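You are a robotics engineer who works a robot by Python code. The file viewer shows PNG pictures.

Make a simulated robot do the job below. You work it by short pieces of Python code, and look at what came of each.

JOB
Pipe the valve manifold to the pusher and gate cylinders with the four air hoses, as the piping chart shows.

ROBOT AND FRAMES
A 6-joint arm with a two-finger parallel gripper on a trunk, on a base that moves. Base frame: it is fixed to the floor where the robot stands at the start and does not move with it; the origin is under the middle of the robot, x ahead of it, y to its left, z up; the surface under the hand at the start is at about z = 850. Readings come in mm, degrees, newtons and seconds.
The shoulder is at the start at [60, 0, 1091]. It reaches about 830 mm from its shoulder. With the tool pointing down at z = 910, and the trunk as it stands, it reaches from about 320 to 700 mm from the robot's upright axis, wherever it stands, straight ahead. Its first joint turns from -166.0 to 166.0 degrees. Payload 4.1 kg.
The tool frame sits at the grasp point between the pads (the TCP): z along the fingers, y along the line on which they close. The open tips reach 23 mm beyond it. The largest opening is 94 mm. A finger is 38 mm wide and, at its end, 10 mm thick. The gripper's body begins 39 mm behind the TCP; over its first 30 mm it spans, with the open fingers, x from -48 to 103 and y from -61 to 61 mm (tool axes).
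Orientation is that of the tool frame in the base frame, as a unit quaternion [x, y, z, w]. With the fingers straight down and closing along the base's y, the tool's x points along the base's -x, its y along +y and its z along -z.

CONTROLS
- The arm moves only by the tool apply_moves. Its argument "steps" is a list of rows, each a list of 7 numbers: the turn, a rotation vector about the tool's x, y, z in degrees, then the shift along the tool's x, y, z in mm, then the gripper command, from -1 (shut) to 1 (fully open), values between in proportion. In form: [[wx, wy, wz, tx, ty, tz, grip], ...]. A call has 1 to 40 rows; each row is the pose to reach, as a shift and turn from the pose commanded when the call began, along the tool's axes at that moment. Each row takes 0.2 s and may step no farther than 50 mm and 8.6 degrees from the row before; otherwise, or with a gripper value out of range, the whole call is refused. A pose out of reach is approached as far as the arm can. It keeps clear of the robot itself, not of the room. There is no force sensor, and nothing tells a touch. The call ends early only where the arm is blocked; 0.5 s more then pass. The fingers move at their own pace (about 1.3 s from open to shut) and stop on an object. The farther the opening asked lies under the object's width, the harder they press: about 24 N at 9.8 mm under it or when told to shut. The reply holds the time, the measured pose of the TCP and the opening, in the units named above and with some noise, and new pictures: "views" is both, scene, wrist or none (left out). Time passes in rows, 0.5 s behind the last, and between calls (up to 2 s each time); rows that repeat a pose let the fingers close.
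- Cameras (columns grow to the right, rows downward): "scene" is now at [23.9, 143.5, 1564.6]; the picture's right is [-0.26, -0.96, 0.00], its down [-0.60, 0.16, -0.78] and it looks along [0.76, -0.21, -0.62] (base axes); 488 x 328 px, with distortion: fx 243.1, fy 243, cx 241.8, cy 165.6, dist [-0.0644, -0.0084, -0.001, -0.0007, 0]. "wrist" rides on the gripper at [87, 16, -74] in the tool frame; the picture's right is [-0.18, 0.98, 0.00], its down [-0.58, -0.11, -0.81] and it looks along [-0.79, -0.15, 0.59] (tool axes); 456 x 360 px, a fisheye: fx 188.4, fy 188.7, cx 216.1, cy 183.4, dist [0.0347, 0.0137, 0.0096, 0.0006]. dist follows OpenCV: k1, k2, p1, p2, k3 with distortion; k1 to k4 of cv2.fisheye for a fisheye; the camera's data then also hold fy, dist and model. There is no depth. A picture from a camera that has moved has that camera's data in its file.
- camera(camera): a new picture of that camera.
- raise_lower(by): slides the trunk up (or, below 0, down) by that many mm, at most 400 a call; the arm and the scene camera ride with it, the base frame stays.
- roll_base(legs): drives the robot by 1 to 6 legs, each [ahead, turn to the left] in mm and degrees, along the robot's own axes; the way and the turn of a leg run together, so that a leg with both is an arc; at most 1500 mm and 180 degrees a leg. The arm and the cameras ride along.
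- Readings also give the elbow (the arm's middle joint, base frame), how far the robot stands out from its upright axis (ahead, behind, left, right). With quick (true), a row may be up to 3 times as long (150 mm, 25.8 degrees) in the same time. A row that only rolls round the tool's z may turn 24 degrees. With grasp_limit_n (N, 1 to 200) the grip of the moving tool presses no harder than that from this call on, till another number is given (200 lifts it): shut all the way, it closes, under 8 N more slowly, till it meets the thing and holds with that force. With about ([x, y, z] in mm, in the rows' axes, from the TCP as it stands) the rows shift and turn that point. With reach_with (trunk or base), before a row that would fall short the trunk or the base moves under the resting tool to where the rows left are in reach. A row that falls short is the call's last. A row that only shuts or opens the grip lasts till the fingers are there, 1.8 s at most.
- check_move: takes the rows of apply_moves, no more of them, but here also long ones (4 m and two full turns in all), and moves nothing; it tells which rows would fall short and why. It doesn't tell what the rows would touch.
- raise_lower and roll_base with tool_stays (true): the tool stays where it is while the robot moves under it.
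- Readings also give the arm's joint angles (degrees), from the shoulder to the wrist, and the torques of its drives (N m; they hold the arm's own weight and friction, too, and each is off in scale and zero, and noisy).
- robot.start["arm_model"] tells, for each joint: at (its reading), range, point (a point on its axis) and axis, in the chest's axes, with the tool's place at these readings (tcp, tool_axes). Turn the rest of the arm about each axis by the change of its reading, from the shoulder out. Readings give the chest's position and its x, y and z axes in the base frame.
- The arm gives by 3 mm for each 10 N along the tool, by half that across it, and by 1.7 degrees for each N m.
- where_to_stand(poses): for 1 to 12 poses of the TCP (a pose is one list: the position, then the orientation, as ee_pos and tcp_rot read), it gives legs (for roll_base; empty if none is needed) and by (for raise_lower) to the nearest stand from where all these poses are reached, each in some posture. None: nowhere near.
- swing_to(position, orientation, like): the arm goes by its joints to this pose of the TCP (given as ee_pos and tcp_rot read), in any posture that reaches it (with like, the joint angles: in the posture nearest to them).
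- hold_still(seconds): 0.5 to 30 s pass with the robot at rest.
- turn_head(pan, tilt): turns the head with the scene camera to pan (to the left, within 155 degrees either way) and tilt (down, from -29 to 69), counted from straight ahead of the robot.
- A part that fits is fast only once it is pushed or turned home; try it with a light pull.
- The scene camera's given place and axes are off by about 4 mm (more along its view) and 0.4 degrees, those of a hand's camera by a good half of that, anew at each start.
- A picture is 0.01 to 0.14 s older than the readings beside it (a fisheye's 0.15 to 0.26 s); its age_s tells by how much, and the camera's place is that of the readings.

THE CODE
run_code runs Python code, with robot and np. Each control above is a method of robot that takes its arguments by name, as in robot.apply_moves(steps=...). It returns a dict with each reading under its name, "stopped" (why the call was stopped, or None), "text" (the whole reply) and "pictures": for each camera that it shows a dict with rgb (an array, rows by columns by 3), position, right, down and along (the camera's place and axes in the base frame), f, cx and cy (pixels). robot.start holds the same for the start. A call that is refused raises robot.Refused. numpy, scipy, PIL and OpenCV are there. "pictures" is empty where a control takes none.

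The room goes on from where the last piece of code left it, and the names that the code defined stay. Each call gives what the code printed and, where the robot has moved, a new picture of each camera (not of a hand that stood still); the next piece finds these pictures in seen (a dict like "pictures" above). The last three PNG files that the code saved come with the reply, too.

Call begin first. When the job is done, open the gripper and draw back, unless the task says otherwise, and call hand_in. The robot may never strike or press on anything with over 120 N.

Request:
begin()

```text
The code runs in /workdir/runs/start0.
time_s: 0.0
ee_pos: [318.1, -268.0, 1156.6]
tcp_rot: [0.0, 1.0, -0.001, 0.0]
grip_width: 94.1
joint angles: [46.0, 0.7, 0.0, 107.0, 0.0, 72.2, -46.0]
joint torques: [0.19, -10.39, -0.76, -7.91, 0.02, 0.02, -0.1]
elbow: [89.0, -29.3, 1401.0]
trunk travel left (down, up): [-521.0, 69.0]
robot x, y, heading: [-1.9, -2.0, 0.1]
stands out: [371.0, 255.0, 273.0, 329.0]
chest position: [0.4, 1.1, 1090.8]
chest axes: [[1.0, 0.0, 0.0], [0.0, 1.0, 0.0], [0.0, 0.0, 1.0]]
head pan, tilt: [-15.2, 38.5]
at 0 s; pictures: scene, wrist
```

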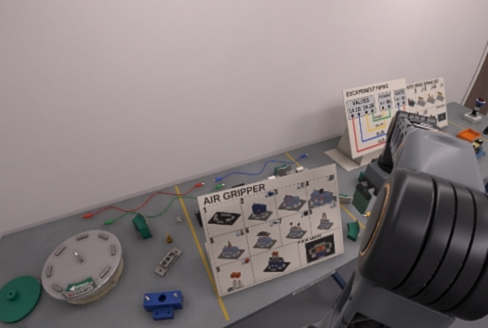

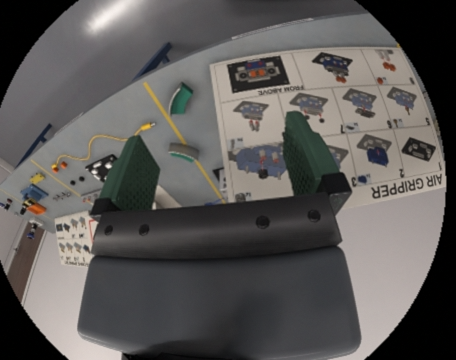

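```python
import numpy as np, json
from PIL import Image
s=robot.start
for k,v in s.items():
    if k!='pictures': print(k, v)
for k,p in s['pictures'].items():
    print(k,{a:b for a,b in p.items() if a!='rgb'})
def save(p,name,sc=2):
    im=Image.fromarray(p['rgb']); im=im.resize((im.width*sc,im.height*sc),Image.LANCZOS); im.save(name)
save(s['pictures']['scene'],'a.png',3)
save(s['pictures']['wrist'],'b.png',3)
```

```text
stopped None
text time_s: 0.0
ee_pos: [318.1, -268.0, 1156.6]
tcp_rot: [0.0, 1.0, -0.001, 0.0]
grip_width: 94.1
joint angles: [46.0, 0.7, 0.0, 107.0, 0.0, 72.2, -46.0]
joint torques: [0.19, -10.39, -0.76, -7.91, 0.02, 0.02, -0.1]
elbow: [89.0, -29.3, 1401.0]
trunk travel left (down, up): [-521.0, 69.0]
robot x, y, heading: [-1.9, -2.0, 0.1]
stands out: [371.0, 255.0, 273.0, 329.0]
chest position: [0.4, 1.1, 1090.8]
chest axes: [[1.0, 0.0, 0.0], [0.0, 1.0, 0.0], [0.0, 0.0, 1.0]]
head pan, tilt: [-15.2, 38.5]
time_s 0.0
ee_pos [318.1, -268.0, 1156.6]
tcp_rot [0.0, 1.0, -0.001, 0.0]
grip_width 94.1
joint angles [46.0, 0.7, 0.0, 107.0, 0.0, 72.2, -46.0]
joint torques [0.19, -10.39, -0.76, -7.91, 0.02, 0.02, -0.1]
elbow [89.0, -29.3, 1401.0]
trunk travel left (down, up) [-521.0, 69.0]
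robot x, y, heading [-1.9, -2.0, 0.1]
stands out [371.0, 255.0, 273.0, 329.0]
chest position [0.4, 1.1, 1090.8]
chest axes [[1.0, 0.0, 0.0], [0.0, 1.0, 0.0], [0.0, 0.0, 1.0]]
head pan, tilt [-15.2, 38.5]
arm_model {'at': [46.04, 0.73, 0.0, 107.02, -0.01, 72.25, -46.04], 'range': [[-164.0, 164.0], [-84.0, 118.0], [0.0, 0.0], [2.0, 147.0], [-164.0, 164.0], [-115.0, 115.0], [-172.0, 172.0]], 'point': [[60.0, 0.0, -160.8], [60.0, 0.0, 0.1], [60.9, -0.9, 93.7], [87.9, -28.9, 311.7], [166.9, -110.8, 313.4], [318.3, -267.8, 243.5], [318.3, -267.8, 173.5]], 'axis': [[0.0, 0.0, -1.0], [0.7198, 0.6941, 0.0], [0.0, 0.0, 0.0], [0.7198, 0.6941, 0.0], [0.6611, -0.6856, -0.3049], [0.7198, 0.6942, -0.0001], [-0.0001, 0.0, -1.0]], 'slides': [False, False, False, False, False, False, False], 'tcp': [318.3, -267.8, 66.5], 'tool_axes': [[-1.0, 0.0, 0.0001], [0.0, 1.0, 0.0], [-0.0001, 0.0, -1.0]]}
scene {'position': array([  23.9,  143.5, 1564.6]), 'right': array([-0.2624, -0.965 ,  0.    ]), 'down': array([-0.6007,  0.1633, -0.7826]), 'along': array([ 0.7552, -0.2053, -0.6225]), 'f': 243.1, 'cx': 241.8, 'cy': 165.6, 'fy': 243.0, 'dist': array([-0.0644, -0.0084, -0.001 , -0.0007,  0.    ]), 'model': 'radial', 'age_s': 0.108}
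wrist {'position': array([ 229.9, -252. , 1231.7]), 'right': array([0.1843, 0.9829, 0.0014]), 'down': array([ 0.5806, -0.11  ,  0.8067]), 'along': array([ 0.793 , -0.1478, -0.5909]), 'f': 188.4, 'cx': 216.1, 'cy': 183.4, 'fy': 188.7, 'dist': array([0.0347, 0.0137, 0.0096, 0.0006]), 'model': 'fisheye', 'age_s': 0.225}
at 0 s; pictures: a.png, b.png
```

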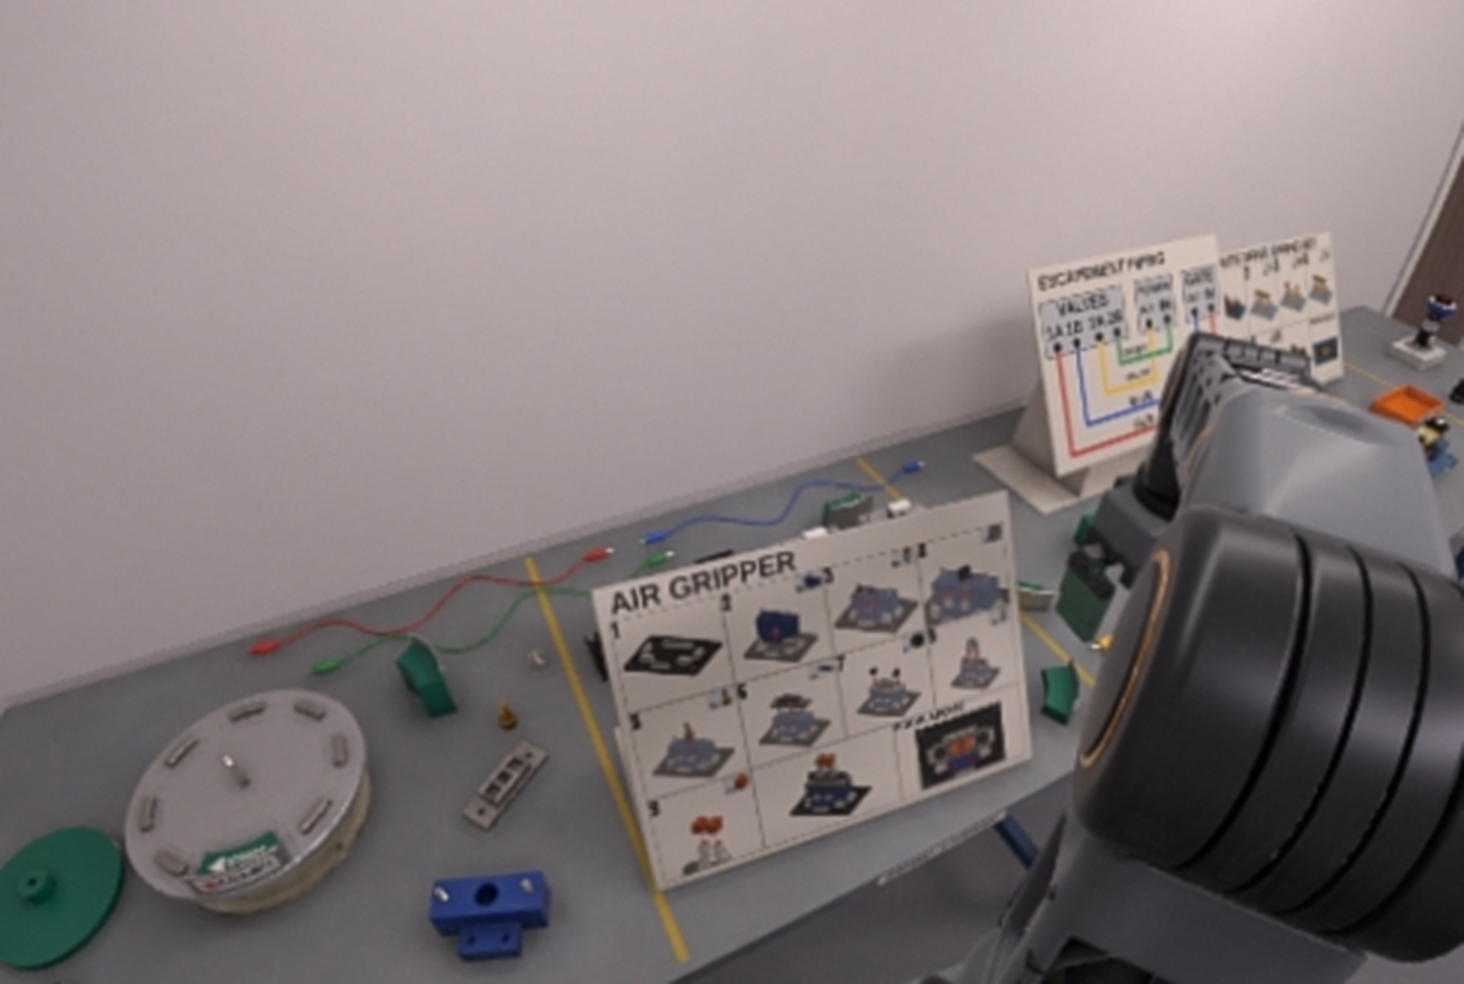

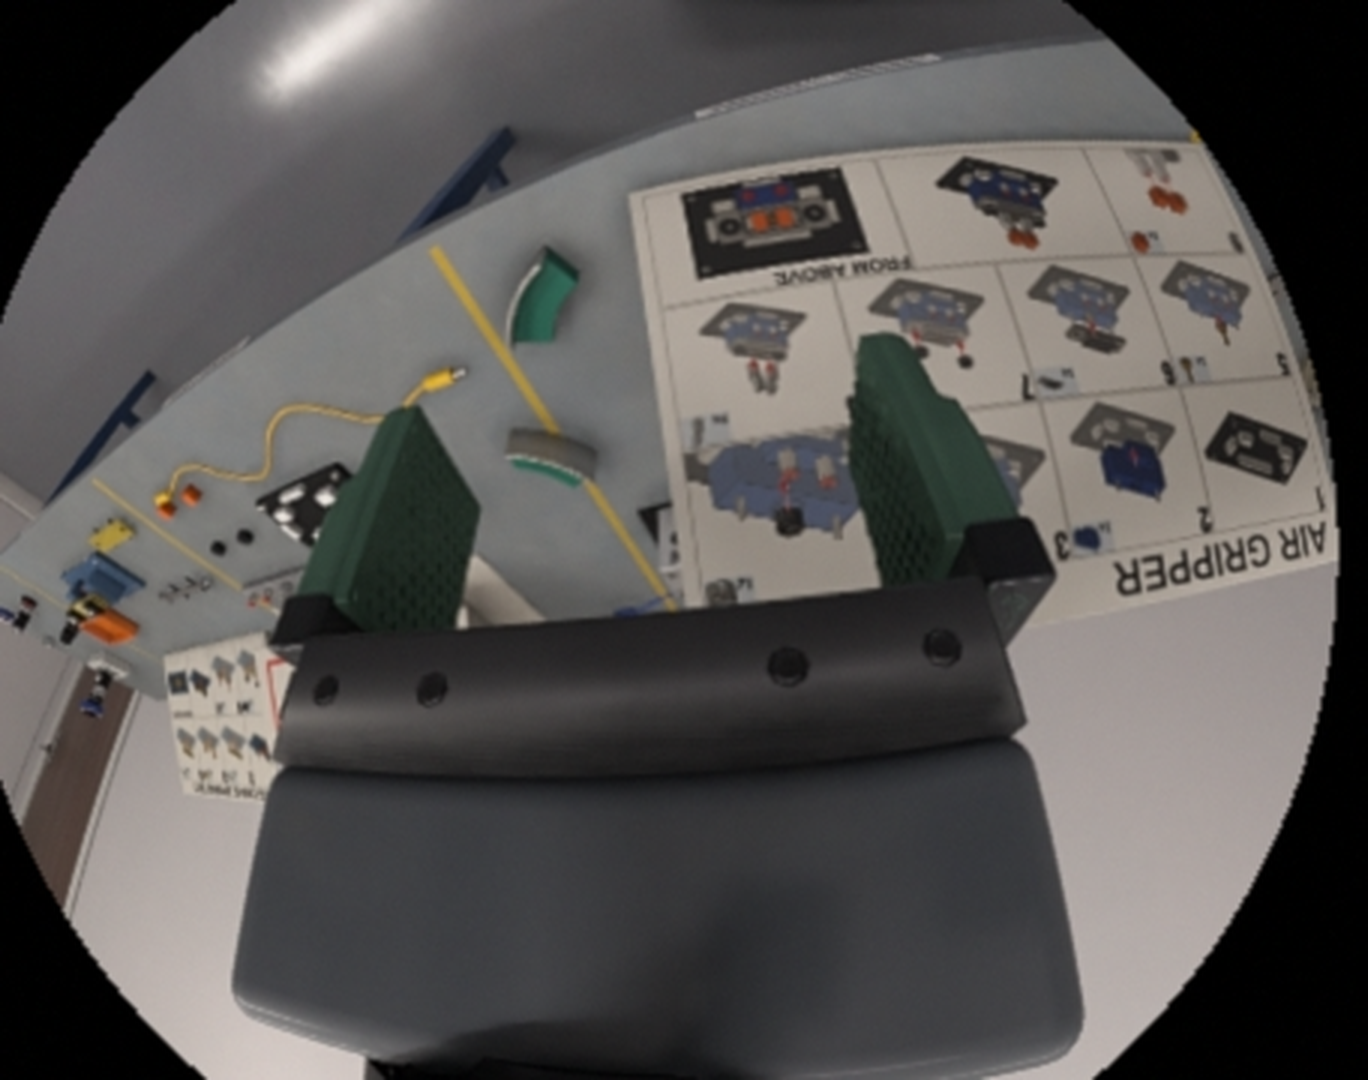

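```python
import cv2
from scipy.spatial.transform import Rotation as Rot
ims=[]
for pan,tilt in [(35,40),(-50,35),(-90,40),(-15,60)]:
    r=robot.turn_head(pan=pan,tilt=tilt)
    ims.append(r['pictures']['scene']['rgb'])
    print({a:b for a,b in r['pictures']['scene'].items() if a!='rgb'})
M=np.vstack([np.hstack(ims[:2]),np.hstack(ims[2:])])
Image.fromarray(M).resize((M.shape[1]*2,M.shape[0]*2),Image.LANCZOS).save('a.png')
```

```text
{'position': array([  10.4,  215.7, 1562.4]), 'right': array([ 0.5736, -0.8191,  0.    ]), 'down': array([-0.5267, -0.3689, -0.7658]), 'along': array([ 0.6273,  0.4393, -0.6431]), 'f': 243.1, 'cx': 241.8, 'cy': 165.6, 'fy': 243.0, 'dist': array([-0.0644, -0.0084, -0.001 , -0.0007,  0.    ]), 'model': 'radial', 'age_s': 0.095}
{'position': array([  -2.7,   98.2, 1569.9]), 'right': array([-0.7652, -0.6438,  0.    ]), 'down': array([-0.3698,  0.4396, -0.8185]), 'along': array([ 0.527 , -0.6263, -0.5745]), 'f': 243.1, 'cx': 241.8, 'cy': 165.6, 'fy': 243.0, 'dist': array([-0.0644, -0.0084, -0.001 , -0.0007,  0.    ]), 'model': 'radial', 'age_s': 0.093}
{'position': array([ -60.1,   80.3, 1562.5]), 'right': array([-1.    ,  0.0012,  0.    ]), 'down': array([ 0.0008,  0.6418, -0.7669]), 'along': array([-0.0009, -0.7669, -0.6418]), 'f': 243.1, 'cx': 241.8, 'cy': 165.6, 'fy': 243.0, 'dist': array([-0.0644, -0.0084, -0.001 , -0.0007,  0.    ]), 'model': 'radial', 'age_s': 0.102}
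{'position': array([   4.9,  149.1, 1535.3]), 'right': array([-0.2573, -0.9663,  0.    ]), 'down': array([-0.8376,  0.223 , -0.4988]), 'along': array([ 0.482 , -0.1283, -0.8667]), 'f': 243.1, 'cx': 241.8, 'cy': 165.6, 'fy': 243.0, 'dist': array([-0.0644, -0.0084, -0.001 , -0.0007,  0.    ]), 'model': 'radial', 'age_s': 0.08}
at 7 s; pictures: scene, wrist, a.png
```

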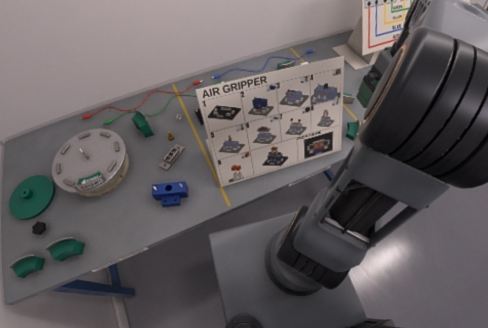

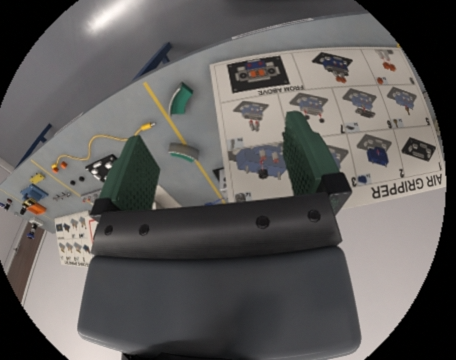

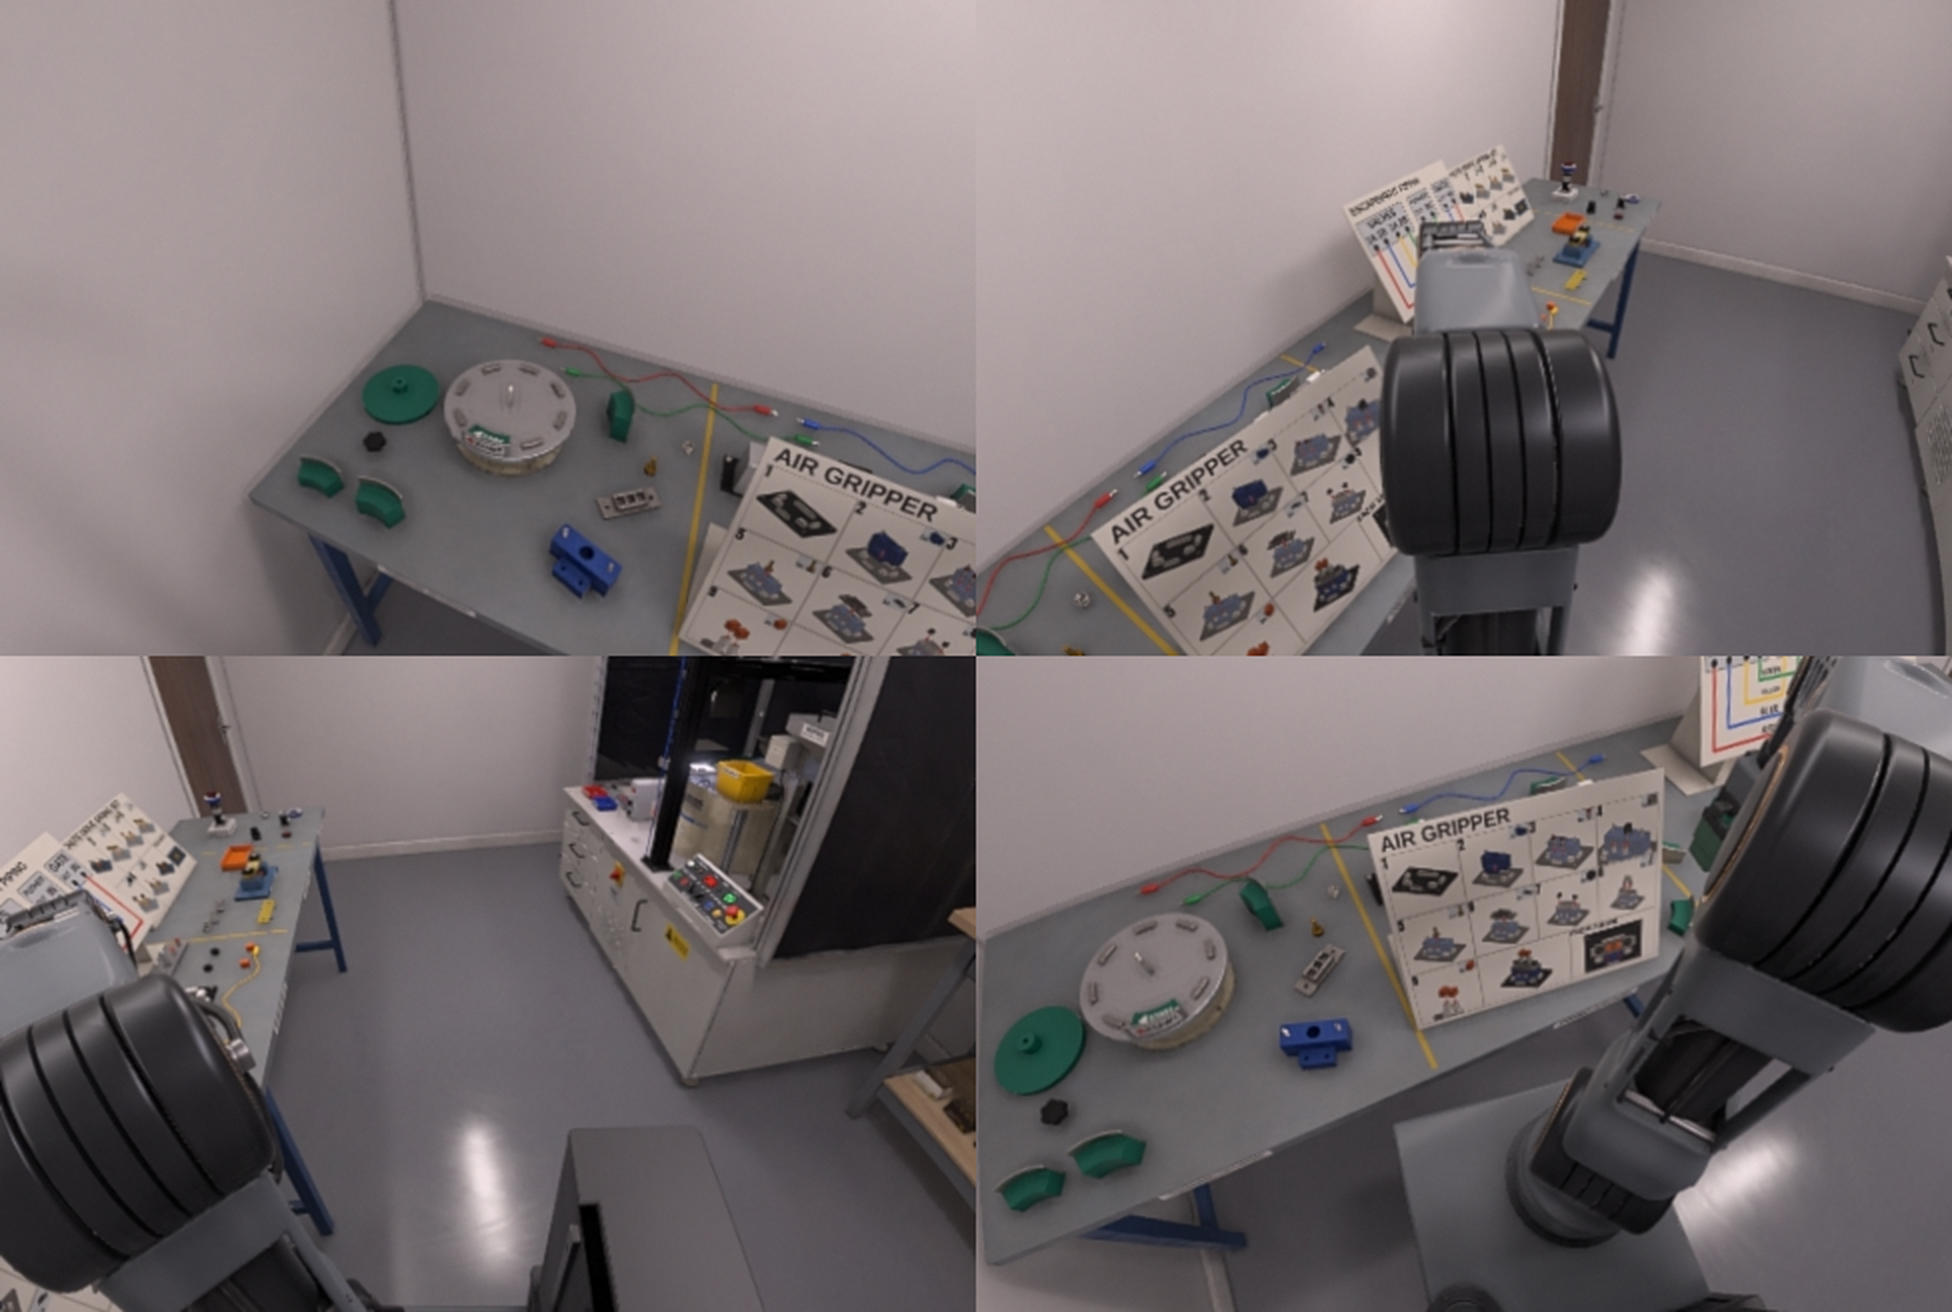

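```python
helpers = r'''
import numpy as np, cv2
from PIL import Image, ImageDraw
from scipy.spatial.transform import Rotation as Rot
def Kof(p): return np.array([[p['f'],0,p['cx']],[0,p.get('fy',p['f']),p['cy']],[0,0,1.]])
def Rof(p): return np.array([p['right'],p['down'],p['along']],float)
def proj(p,P):
    P=np.atleast_2d(np.array(P,float)); X=(P-np.array(p['position']))@Rof(p).T
    d=np.array(p['dist'],float)
    if p['model']=='fisheye':
        r=np.hypot(X[:,0],X[:,1]); th=np.arctan2(r,X[:,2]); t2=th*th
        td=th*(1+d[0]*t2+d[1]*t2**2+d[2]*t2**3+d[3]*t2**4)
        s=td/np.maximum(r,1e-9); x=X[:,0]*s; y=X[:,1]*s
        bad=th>1.5
    else:
        z=np.maximum(X[:,2],1e-6); a=X[:,0]/z; b=X[:,1]/z; r2=a*a+b*b
        k=1+d[0]*r2+d[1]*r2*r2+d[4]*r2**3
        x=a*k+2*d[2]*a*b+d[3]*(r2+2*a*a); y=b*k+d[2]*(r2+2*b*b)+2*d[3]*a*b
        bad=(X[:,2]<=0)|(r2>2.6)
    uv=np.stack([x*p['f']+p['cx'],y*p['fy']+p['cy']],1); uv[bad]=-1e4
    return uv
def ray(p,uv):
    uv=np.atleast_2d(np.array(uv,float)); d=np.array(p['dist'],float)
    if p['model']=='fisheye':
        x=(uv[:,0]-p['cx'])/p['f']; y=(uv[:,1]-p['cy'])/p['fy']; td=np.hypot(x,y); th=td.copy()
        for i in range(20):
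            t2=th*th; f=th*(1+d[0]*t2+d[1]*t2**2+d[2]*t2**3+d[3]*t2**4)-td
            th-=f/(1+3*d[0]*t2+5*d[1]*t2**2+7*d[2]*t2**3+9*d[3]*t2**4)
        s=np.sin(th)/np.maximum(td,1e-9); X=np.stack([x*s,y*s,np.cos(th)],1)
    else:
        n=cv2.undistortPointsIter(uv.reshape(-1,1,2),Kof(p),d,None,None,(3,50,1e-9)).reshape(-1,2)
        X=np.c_[n,np.ones(len(n))]
    D=X@Rof(p); return D/np.linalg.norm(D,axis=1,keepdims=True)
def onz(p,uv,z):
    D=ray(p,uv); c=np.array(p['position'],float); return c+D*((z-c[2])/D[:,2])[:,None]
def tri(obs):
    A=np.zeros((3,3)); b=np.zeros(3)
    for p,uv in obs:
        d=ray(p,uv)[0]; c=np.array(p['position'],float); M=np.eye(3)-np.outer(d,d); A+=M; b+=M@c
    X=np.linalg.solve(A,b)
    return X,[np.round(proj(p,X)[0]-np.array(uv),1).tolist() for p,uv in obs]
def ortho(p,xr,yr,z,res=1.0,grid=50,lab=True):
    # image up = +x, left = +y
    xs=np.arange(xr[1],xr[0],-res); ys=np.arange(yr[1],yr[0],-res)
    Y,X=np.meshgrid(ys,xs); P=np.stack([X.ravel(),Y.ravel(),np.full(X.size,float(z))],1)
    uv=proj(p,P).astype(np.float32).reshape(X.shape+(2,))
    im=cv2.remap(p['rgb'],uv[...,0],uv[...,1],cv2.INTER_CUBIC)
    I=Image.fromarray(im)
    if grid:
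        d=ImageDraw.Draw(I,'RGBA')
        for x in np.arange(np.ceil(xr[0]/grid)*grid,xr[1],grid):
            v=(xr[1]-x)/res; d.line([(0,v),(I.width,v)],fill=(255,255,255,50)); d.text((2,v),'%g'%x,fill=(255,255,0,255))
        for y in np.arange(np.ceil(yr[0]/grid)*grid,yr[1],grid):
            u=(yr[1]-y)/res; d.line([(u,0),(u,I.height)],fill=(255,255,255,50)); d.text((u+1,2),'%g'%y,fill=(255,255,0,255))
    return I
def crop(p,box,sc=6,name=None,step=10,marks=None,gain=1.0):
    x0,y0,x1,y1=[int(v) for v in box]
    rgb=p['rgb'] if isinstance(p,dict) else p
    if gain!=1.0: rgb=np.clip(rgb.astype(float)*gain,0,255).astype(np.uint8)
    I=Image.fromarray(rgb).crop((x0,y0,x1,y1)); I=I.resize((I.width*sc,I.height*sc),Image.BICUBIC)
    d=ImageDraw.Draw(I,'RGBA')
    if step:
        for x in range(-(-x0//step)*step,x1,step):
            u=(x-x0+.5)*sc; d.line([(u,0),(u,8)],fill=(255,255,0,255)); d.text((u+2,8),str(x),fill=(255,255,0,255))
        for y in range(-(-y0//step)*step,y1,step):
            v=(y-y0+.5)*sc; d.line([(0,v),(8,v)],fill=(255,255,0,255)); d.text((10,v-5),str(y),fill=(255,255,0,255))
    if marks is not None:
        for m in marks:
            u=(m[0]-x0+.5)*sc; v=(m[1]-y0+.5)*sc
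            d.line([(u-5,v),(u+5,v)],fill=(255,0,255,255)); d.line([(u,v-5),(u,v+5)],fill=(255,0,255,255))
    if name: I.save(name)
    return I
def save(p,name,sc=3):
    h,w=p['rgb'].shape[:2]; return crop(p,(0,0,w,h),sc,name,step=20)
def hcat(Is,name=None):
    W=sum(i.width for i in Is)+4*(len(Is)-1); H=max(i.height for i in Is); o=Image.new('RGB',(W,H)); x=0
    for i in Is: o.paste(i,(x,0)); x+=i.width+4
    if name: o.save(name)
    return o
def vcat(Is,name=None):
    H=sum(i.height for i in Is)+4*(len(Is)-1); W=max(i.width for i in Is); o=Image.new('RGB',(W,H)); y=0
    for i in Is: o.paste(i,(0,y)); y+=i.height+4
    if name: o.save(name)
    return o
'''
open('h.py','w').write(helpers); exec(helpers)
p0=robot.start['pictures']['scene']; p1=seen['scene']; pw=seen['wrist']
ortho(p1,(100,950),(-700,950),850,1.0,100).save('a.png')
ortho(pw,(100,950),(-1600,100),850,1.0,100).save('b.png')
crop(p0,(330,65,450,175),10,'c.png')
```

```text
at 7 s; pictures: a.png, b.png, c.png
```

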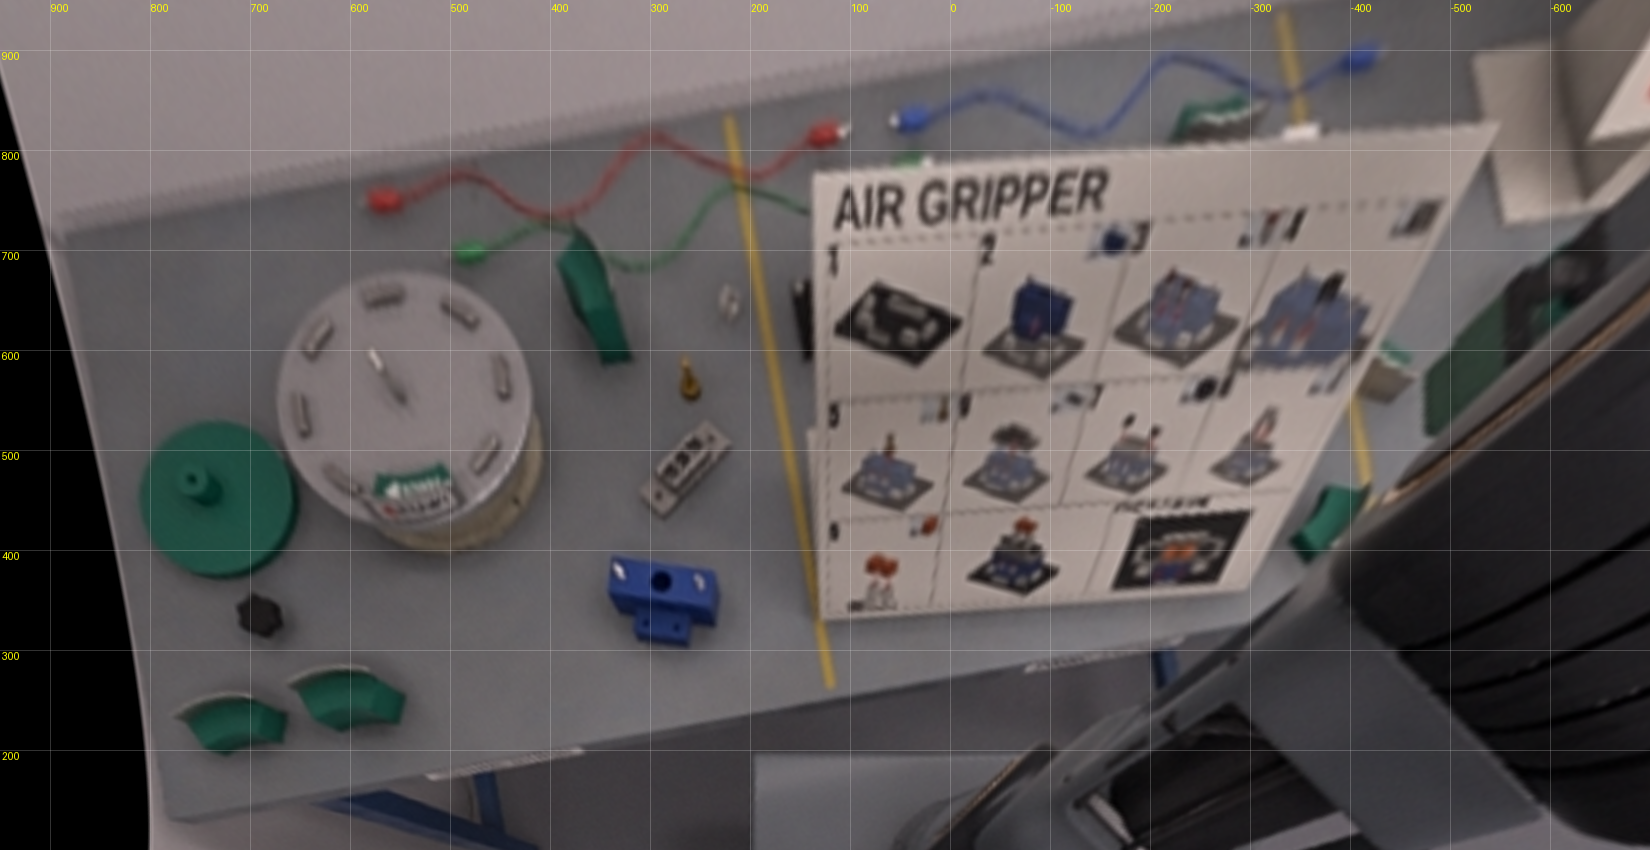

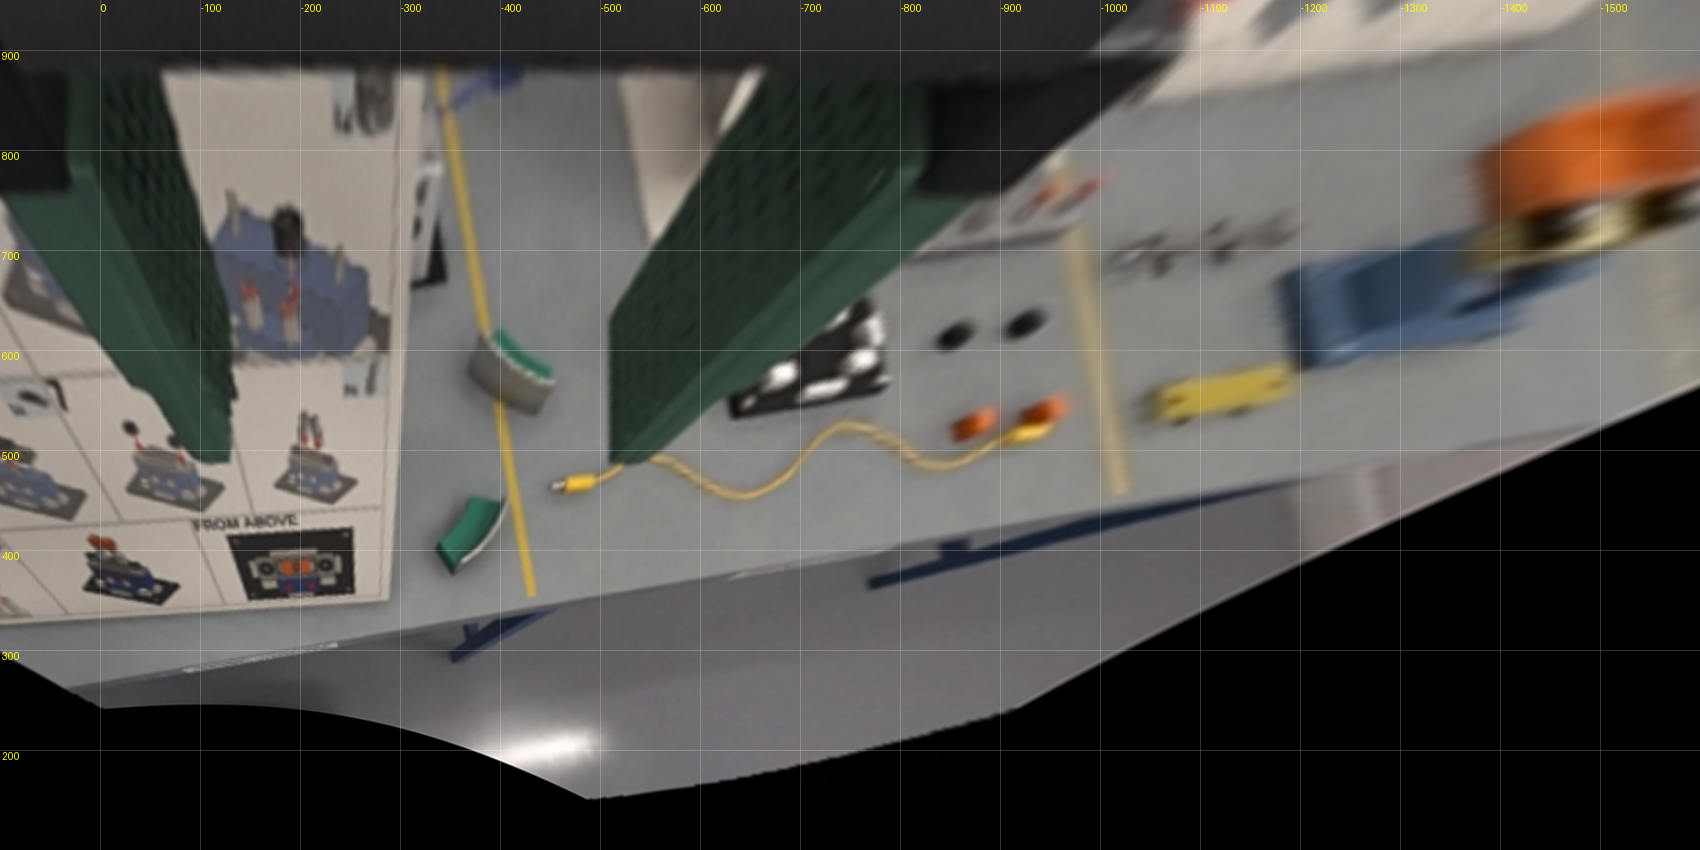

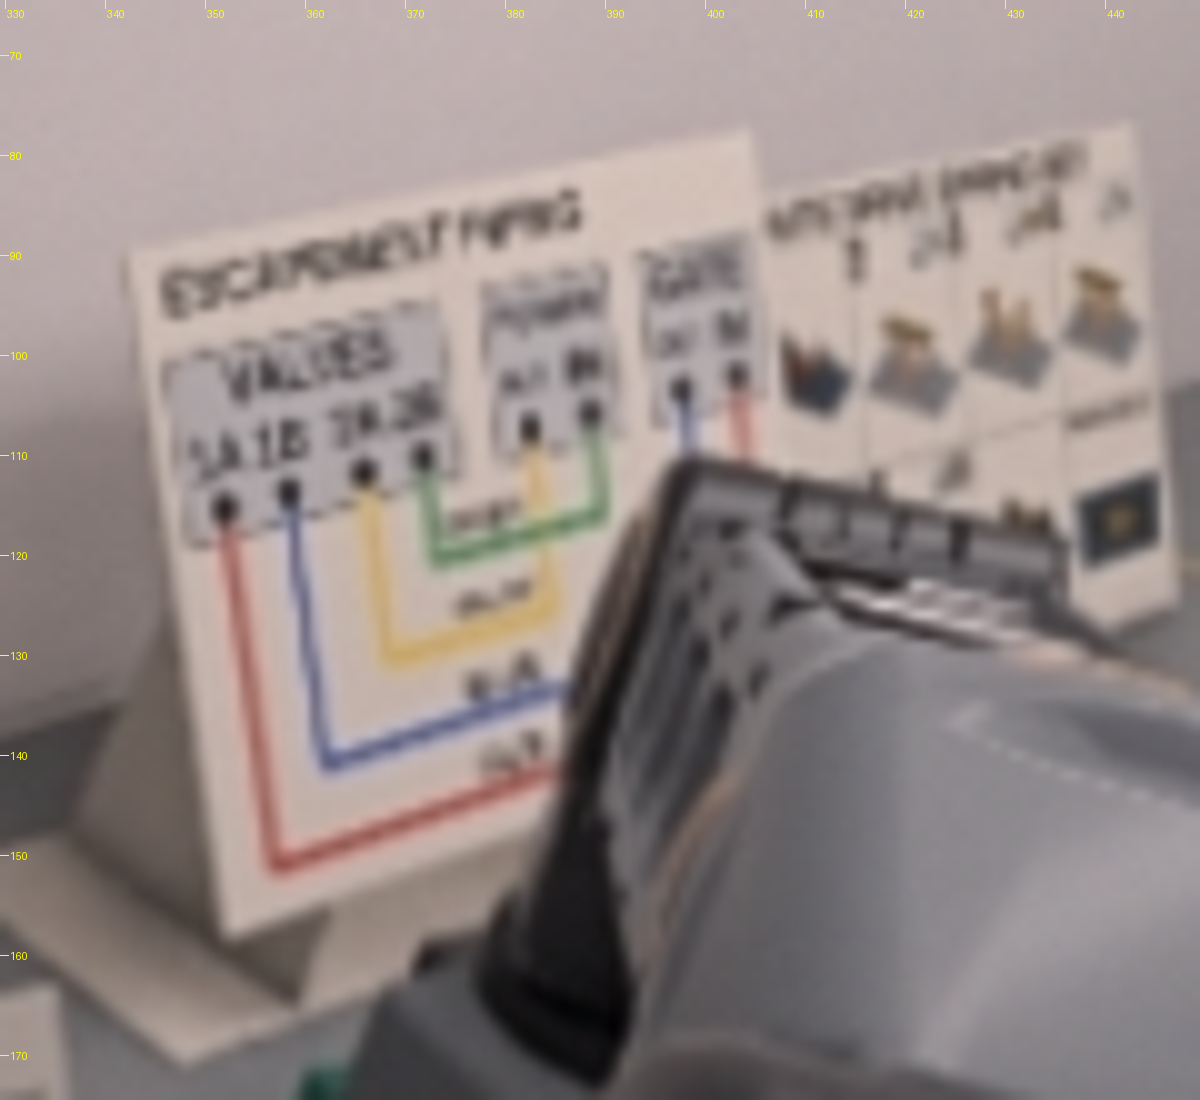

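```python
r=robot.raise_lower(by=65); print(r['text'])
r=robot.turn_head(pan=-5,tilt=45); p2=r['pictures']['scene']
pw2=robot.camera(camera='wrist')['pictures']['wrist']
save(p2,'a.png',4); save(pw2,'b.png',3)
```

```text
time_s: 8.3
ee_pos: [318.4, -266.8, 1222.3]
tcp_rot: [0.0, 1.0, -0.001, 0.0]
grip_width: 94.1
joint angles: [46.1, 0.6, 0.0, 106.8, 0.0, 72.6, -46.1]
joint torques: [0.25, -10.75, -0.73, -8.25, 0.03, 0.13, -0.08]
elbow: [91.4, -31.3, 1464.3]
trunk travel left (down, up): [-586.0, 4.0]
robot x, y, heading: [-1.9, -2.0, 0.1]
stands out: [371.0, 255.0, 275.0, 329.0]
chest position: [-1.3, -0.0, 1153.3]
chest axes: [[1.0, 0.0, 0.0], [0.0, 1.0, -0.0001], [0.0, 0.0001, 1.0]]
head pan, tilt: [-14.9, 60.1]
at 9 s; pictures: scene, wrist, a.png, b.png
```

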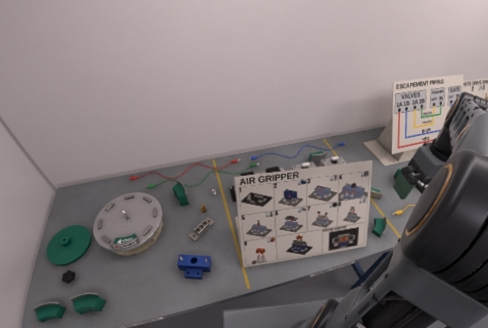

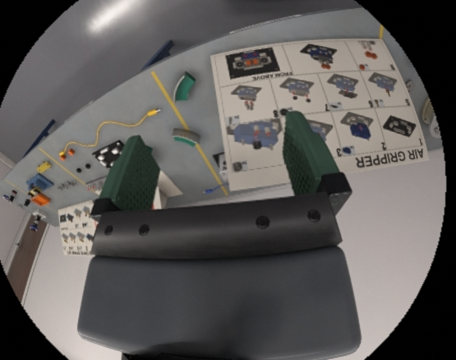

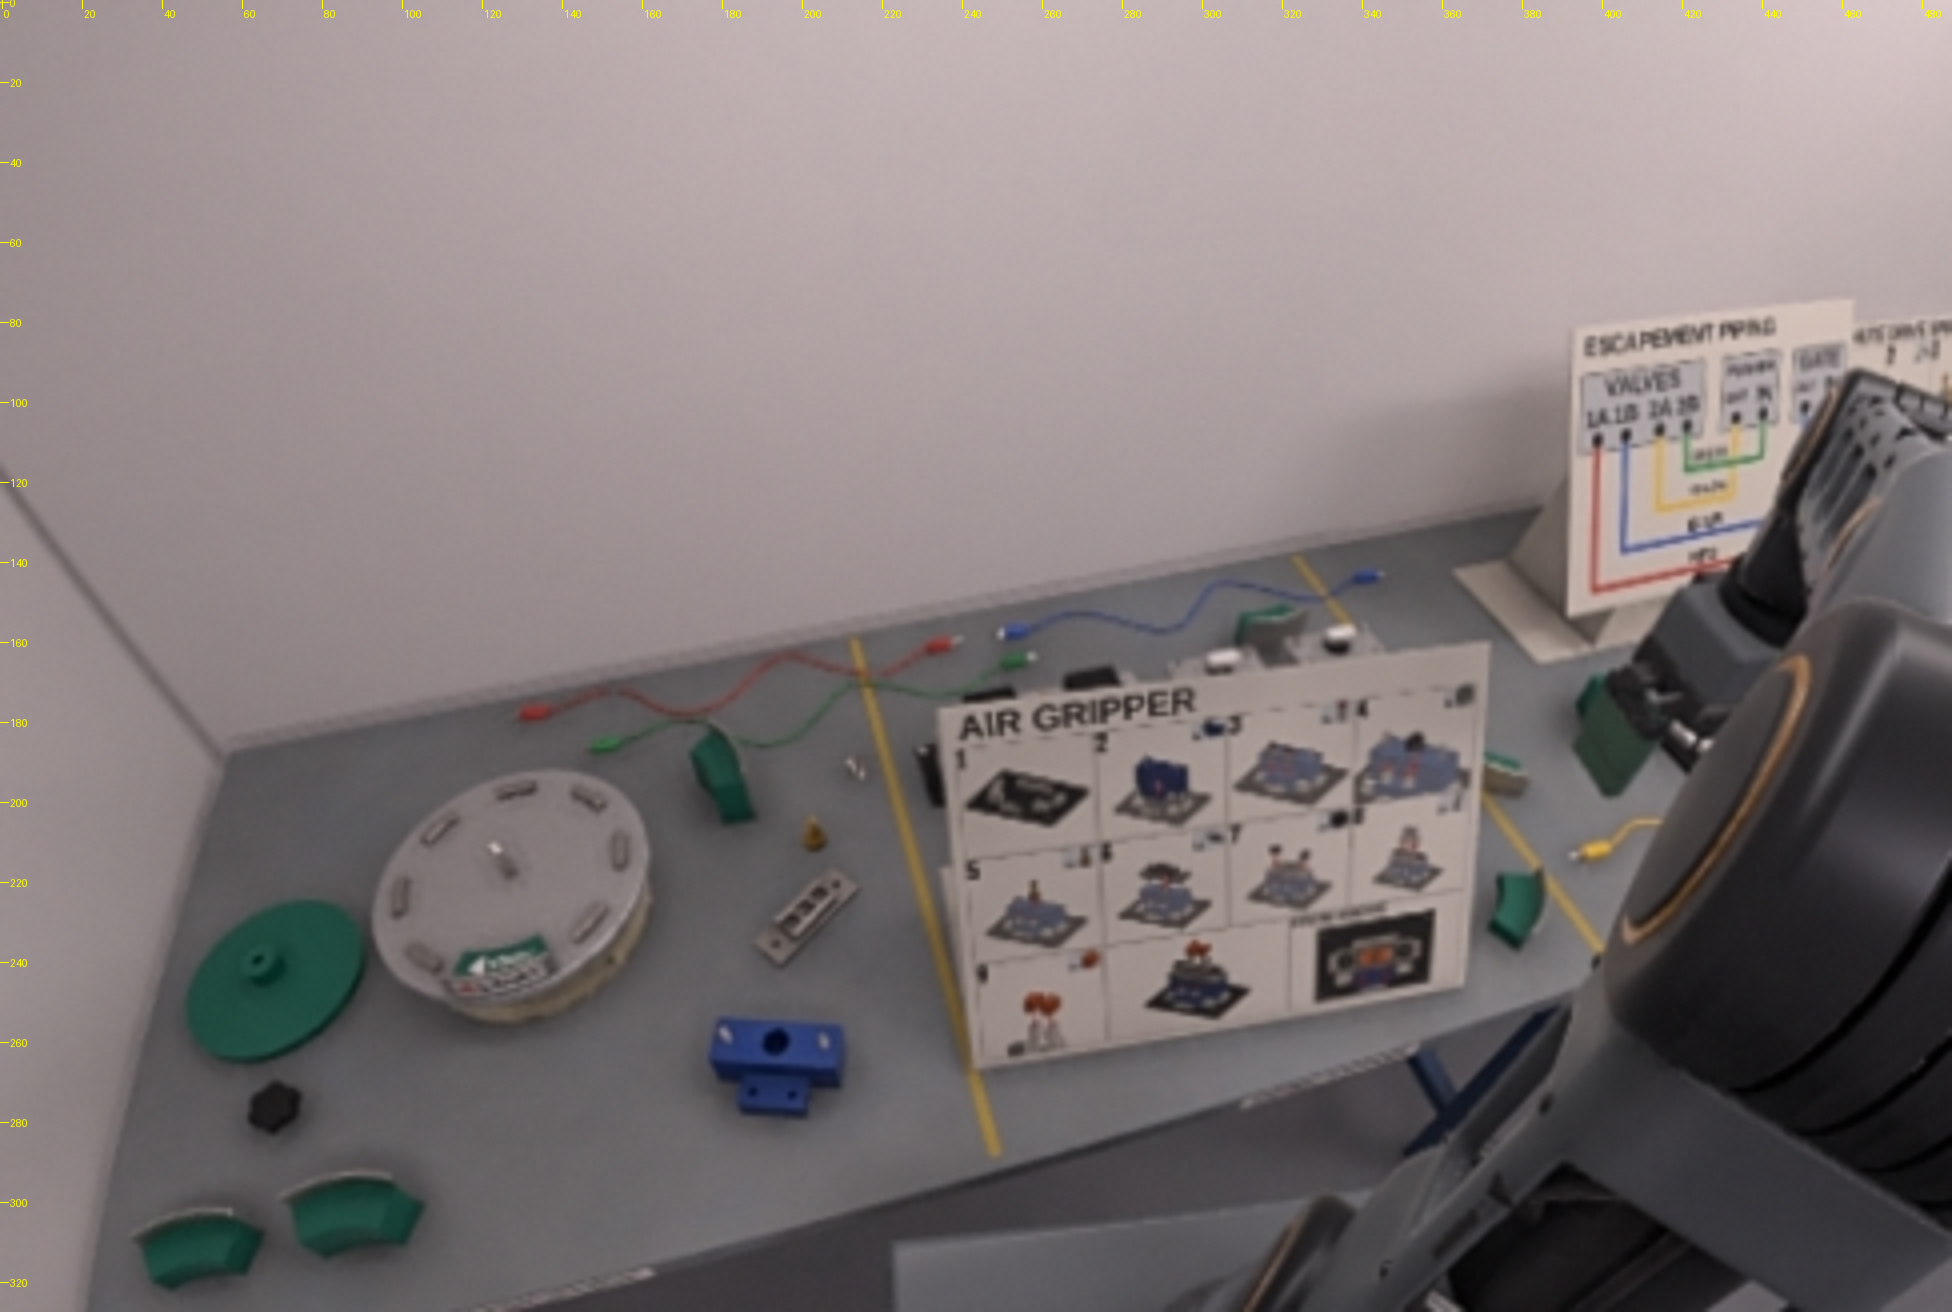

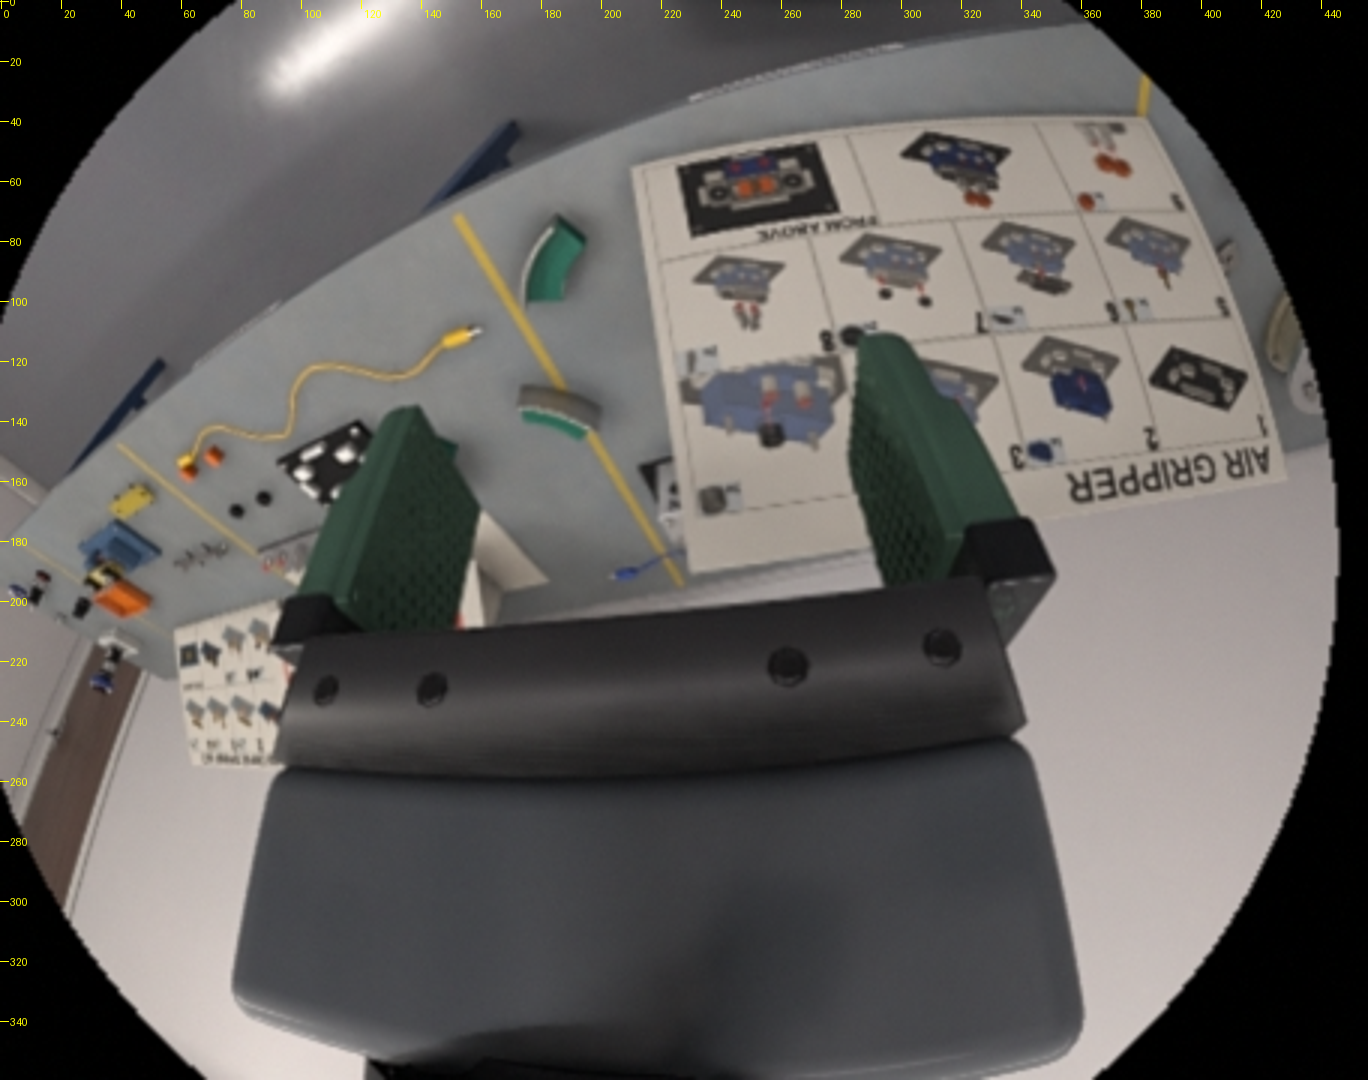

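```python
for n,a,b in [('TL',(234,176.5),(428.3,159.3)),('TR',(371.7,160),(229.6,190.3)),('BL',(243,266.5),(382,38.5)),('BR',(365.5,246),(210,55)),('blue',(341,143.3),(208,190.3)),('yel',(398.5,212),(152.5,111.8)),('tape',(323.5,139),(226.5,194.5))]:
    X,e=tri([(p2,a),(pw2,b)]); print(n,X.round(1),e)
```

```text
TL [ 476.8  140.8 1113. ] [[-0.1, 1.0], [-0.2, 1.4]]
TR [ 505.6 -279.6 1112.7] [[-0.5, 1.2], [-0.5, 2.2]]
BL [323.4 127.7 861.3] [[0.3, 0.9], [0.2, 1.2]]
BR [ 346.9 -285.2  868.7] [[0.5, 0.7], [0.6, 1.0]]
blue [ 895.2 -413.6  840. ] [[-0.6, 1.4], [-0.4, 1.7]]
yel [ 450.8 -456.5  886.3] [[0.5, 1.1], [0.7, 1.4]]
tape [ 938.7 -337.8  840.3] [[-0.4, 1.0], [-0.3, 1.1]]
at 9 s; pictures: none, as the robot has not moved
```

```python
h2 = r'''
class St: pass
S=St(); S.grip=1.0; S.log=[]
def rd(r):
    S.last=r; S.p=np.array(r['ee_pos'],float); S.R=Rot.from_quat(r['tcp_rot']); S.w=r['grip_width']; S.q=np.array(r['joint angles']); return r
def sync():
    S.cp=S.p.copy(); S.cR=S.R
def brief(r=None):
    r=r or S.last
    e=(S.cR.inv()*S.R).as_rotvec(degrees=True)
    print('t',r['time_s'],'pos',r['ee_pos'],'err',(S.p-S.cp).round(1),'rerr',e.round(1),'w',r['grip_width'],'q',r['joint angles'],'stopped',r['stopped'])
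def Rdown(yaw=0,tilt=0,roll=0):
    # yaw about base z (0: tool x = -base x); tilt about tool y; roll about tool x
    return Rot.from_euler('z',yaw,degrees=True)*Rot.from_quat([0,1,0,0])*Rot.from_euler('y',tilt,degrees=True)*Rot.from_euler('x',roll,degrees=True)
def rows_to(wps,step=40,astep=7.5):
    # wps: list of (p,R,grip[,step]); straight lines
    rows=[]; p=S.cp.copy(); R=S.cR; poses=[]
    for w in wps:
        P=np.array(w[0],float) if w[0] is not None else p; Q=w[1] if w[1] is not None else R; g=w[2] if len(w)>2 and w[2] is not None else S.grip
        st=w[3] if len(w)>3 else step
        rv=(R.inv()*Q).as_rotvec(); n=int(max(1,np.ceil(np.linalg.norm(P-p)/st-1e-6),np.ceil(np.degrees(np.linalg.norm(rv))/astep-1e-6)))
        for i in range(1,n+1):
            poses.append((p+(P-p)*i/n,R*Rot.from_rotvec(rv*i/n),g))
        p,R=P,Q
    return poses
def mkrows(poses):
    return [[float(v) for v in list((S.cR.inv()*Q).as_rotvec(degrees=True))+list(S.cR.inv().apply(P-S.cp))+[g]] for P,Q,g in poses]
def run(poses,views=None,quiet=False,**kw):
    i=0
    while i<len(poses):
        n=min(40,len(poses)-i)
        while n>1 and max((S.cR.inv()*q[1]).magnitude() for q in poses[i:i+n])>np.radians(170): n-=1
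        ch=poses[i:i+n]; i+=n
        a=dict(steps=mkrows(ch)); a.update(kw)
        if views and i>=len(poses): a['views']=views
        r=rd(robot.apply_moves(**a)); S.cp,S.cR,S.grip=ch[-1][0].copy(),ch[-1][1],ch[-1][2]
        if r['stopped']:
            print('STOPPED:',r['text']); sync(); raise RuntimeError('stopped')
    if not quiet: brief(r)
    return r
def go(p=None,R=None,g=None,step=40,astep=7.5,views=None,quiet=False,**kw):
    return run(rows_to([(p,R,g)],step,astep),views,quiet,**kw)
def path(wps,step=40,astep=7.5,views=None,quiet=False,**kw):
    return run(rows_to(wps,step,astep),views,quiet,**kw)
def chk(wps):
    poses=rows_to(wps,150,25)
    r=robot.check_move(steps=mkrows(poses)); print(r['text']); return r
def gw(w): return w/94.*2-1
def cam(c='wrist'):
    r=robot.camera(camera=c); return r['pictures'][c]
def avgcam(c='wrist',n=3):
    ps=[cam(c) for i in range(n)]; p=dict(ps[-1])
    p['rgb']=np.clip(np.mean([q['rgb'].astype(float) for q in ps],0)+.5,0,255).astype(np.uint8)
    for k in ('position','right','down','along'): p[k]=np.mean([q[k] for q in ps],0)
    p['cp']=S.cp.copy(); p['cR']=S.cR
    return p
'''
open('h2.py','w').write(h2); exec(h2)
L=[]
for i in range(6):
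    r=rd(robot.hold_still(seconds=0.5)); L.append(r['ee_pos']); print(r['ee_pos'],r['tcp_rot'],r['chest position'],r['robot x, y, heading'],r['joint torques'])
sync(); S.cp=np.mean(L,0); S.cR=Rdown(0)
for i in range(3):
    p=cam(); print(p['position'],p['along'],p['right'])
chk([((600,-100,1230),Rdown(0))])
```

```text
[318.4, -266.9, 1222.6] [0.0, 1.0, -0.001, 0.0] [-1.3, -0.1, 1153.3] [-1.9, -2.0, 0.1] [0.19, -10.38, -0.75, -7.97, 0.03, 0.05, -0.08]
[318.4, -266.9, 1222.6] [0.0, 1.0, -0.001, 0.0] [-1.3, -0.1, 1153.3] [-1.9, -2.0, 0.1] [0.25, -10.44, -0.63, -7.95, 0.02, 0.03, -0.09]
[318.4, -266.9, 1222.6] [0.0, 1.0, -0.001, 0.0] [-1.3, -0.1, 1153.3] [-1.9, -2.0, 0.1] [0.2, -10.48, -0.69, -7.96, 0.03, 0.03, -0.08]
[318.4, -266.9, 1222.7] [0.0, 1.0, -0.001, 0.0] [-1.3, -0.1, 1153.3] [-1.9, -2.0, 0.1] [0.18, -10.41, -0.66, -8.04, 0.02, 0.03, -0.09]
[318.4, -266.9, 1222.7] [0.0, 1.0, -0.001, 0.0] [-1.3, -0.1, 1153.3] [-1.9, -2.0, 0.1] [0.23, -10.26, -0.68, -8.06, 0.01, 0.06, -0.08]
[318.4, -266.9, 1222.7] [0.0, 1.0, -0.001, 0.0] [-1.3, -0.1, 1153.3] [-1.9, -2.0, 0.1] [0.18, -10.26, -0.83, -7.97, 0.03, 0.06, -0.09]
[ 230.9 -251.3 1295. ] [ 0.7923 -0.1484 -0.5917] [ 1.838e-01  9.830e-01 -7.000e-04]
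[ 230.9 -251.3 1295. ] [ 0.7923 -0.1484 -0.5917] [ 1.838e-01  9.830e-01 -7.000e-04]
[ 230.9 -251.3 1295. ] [ 0.7923 -0.1484 -0.5917] [ 1.838e-01  9.830e-01 -7.000e-04]
every row is in reach
at 12 s; pictures: scene, wrist
```

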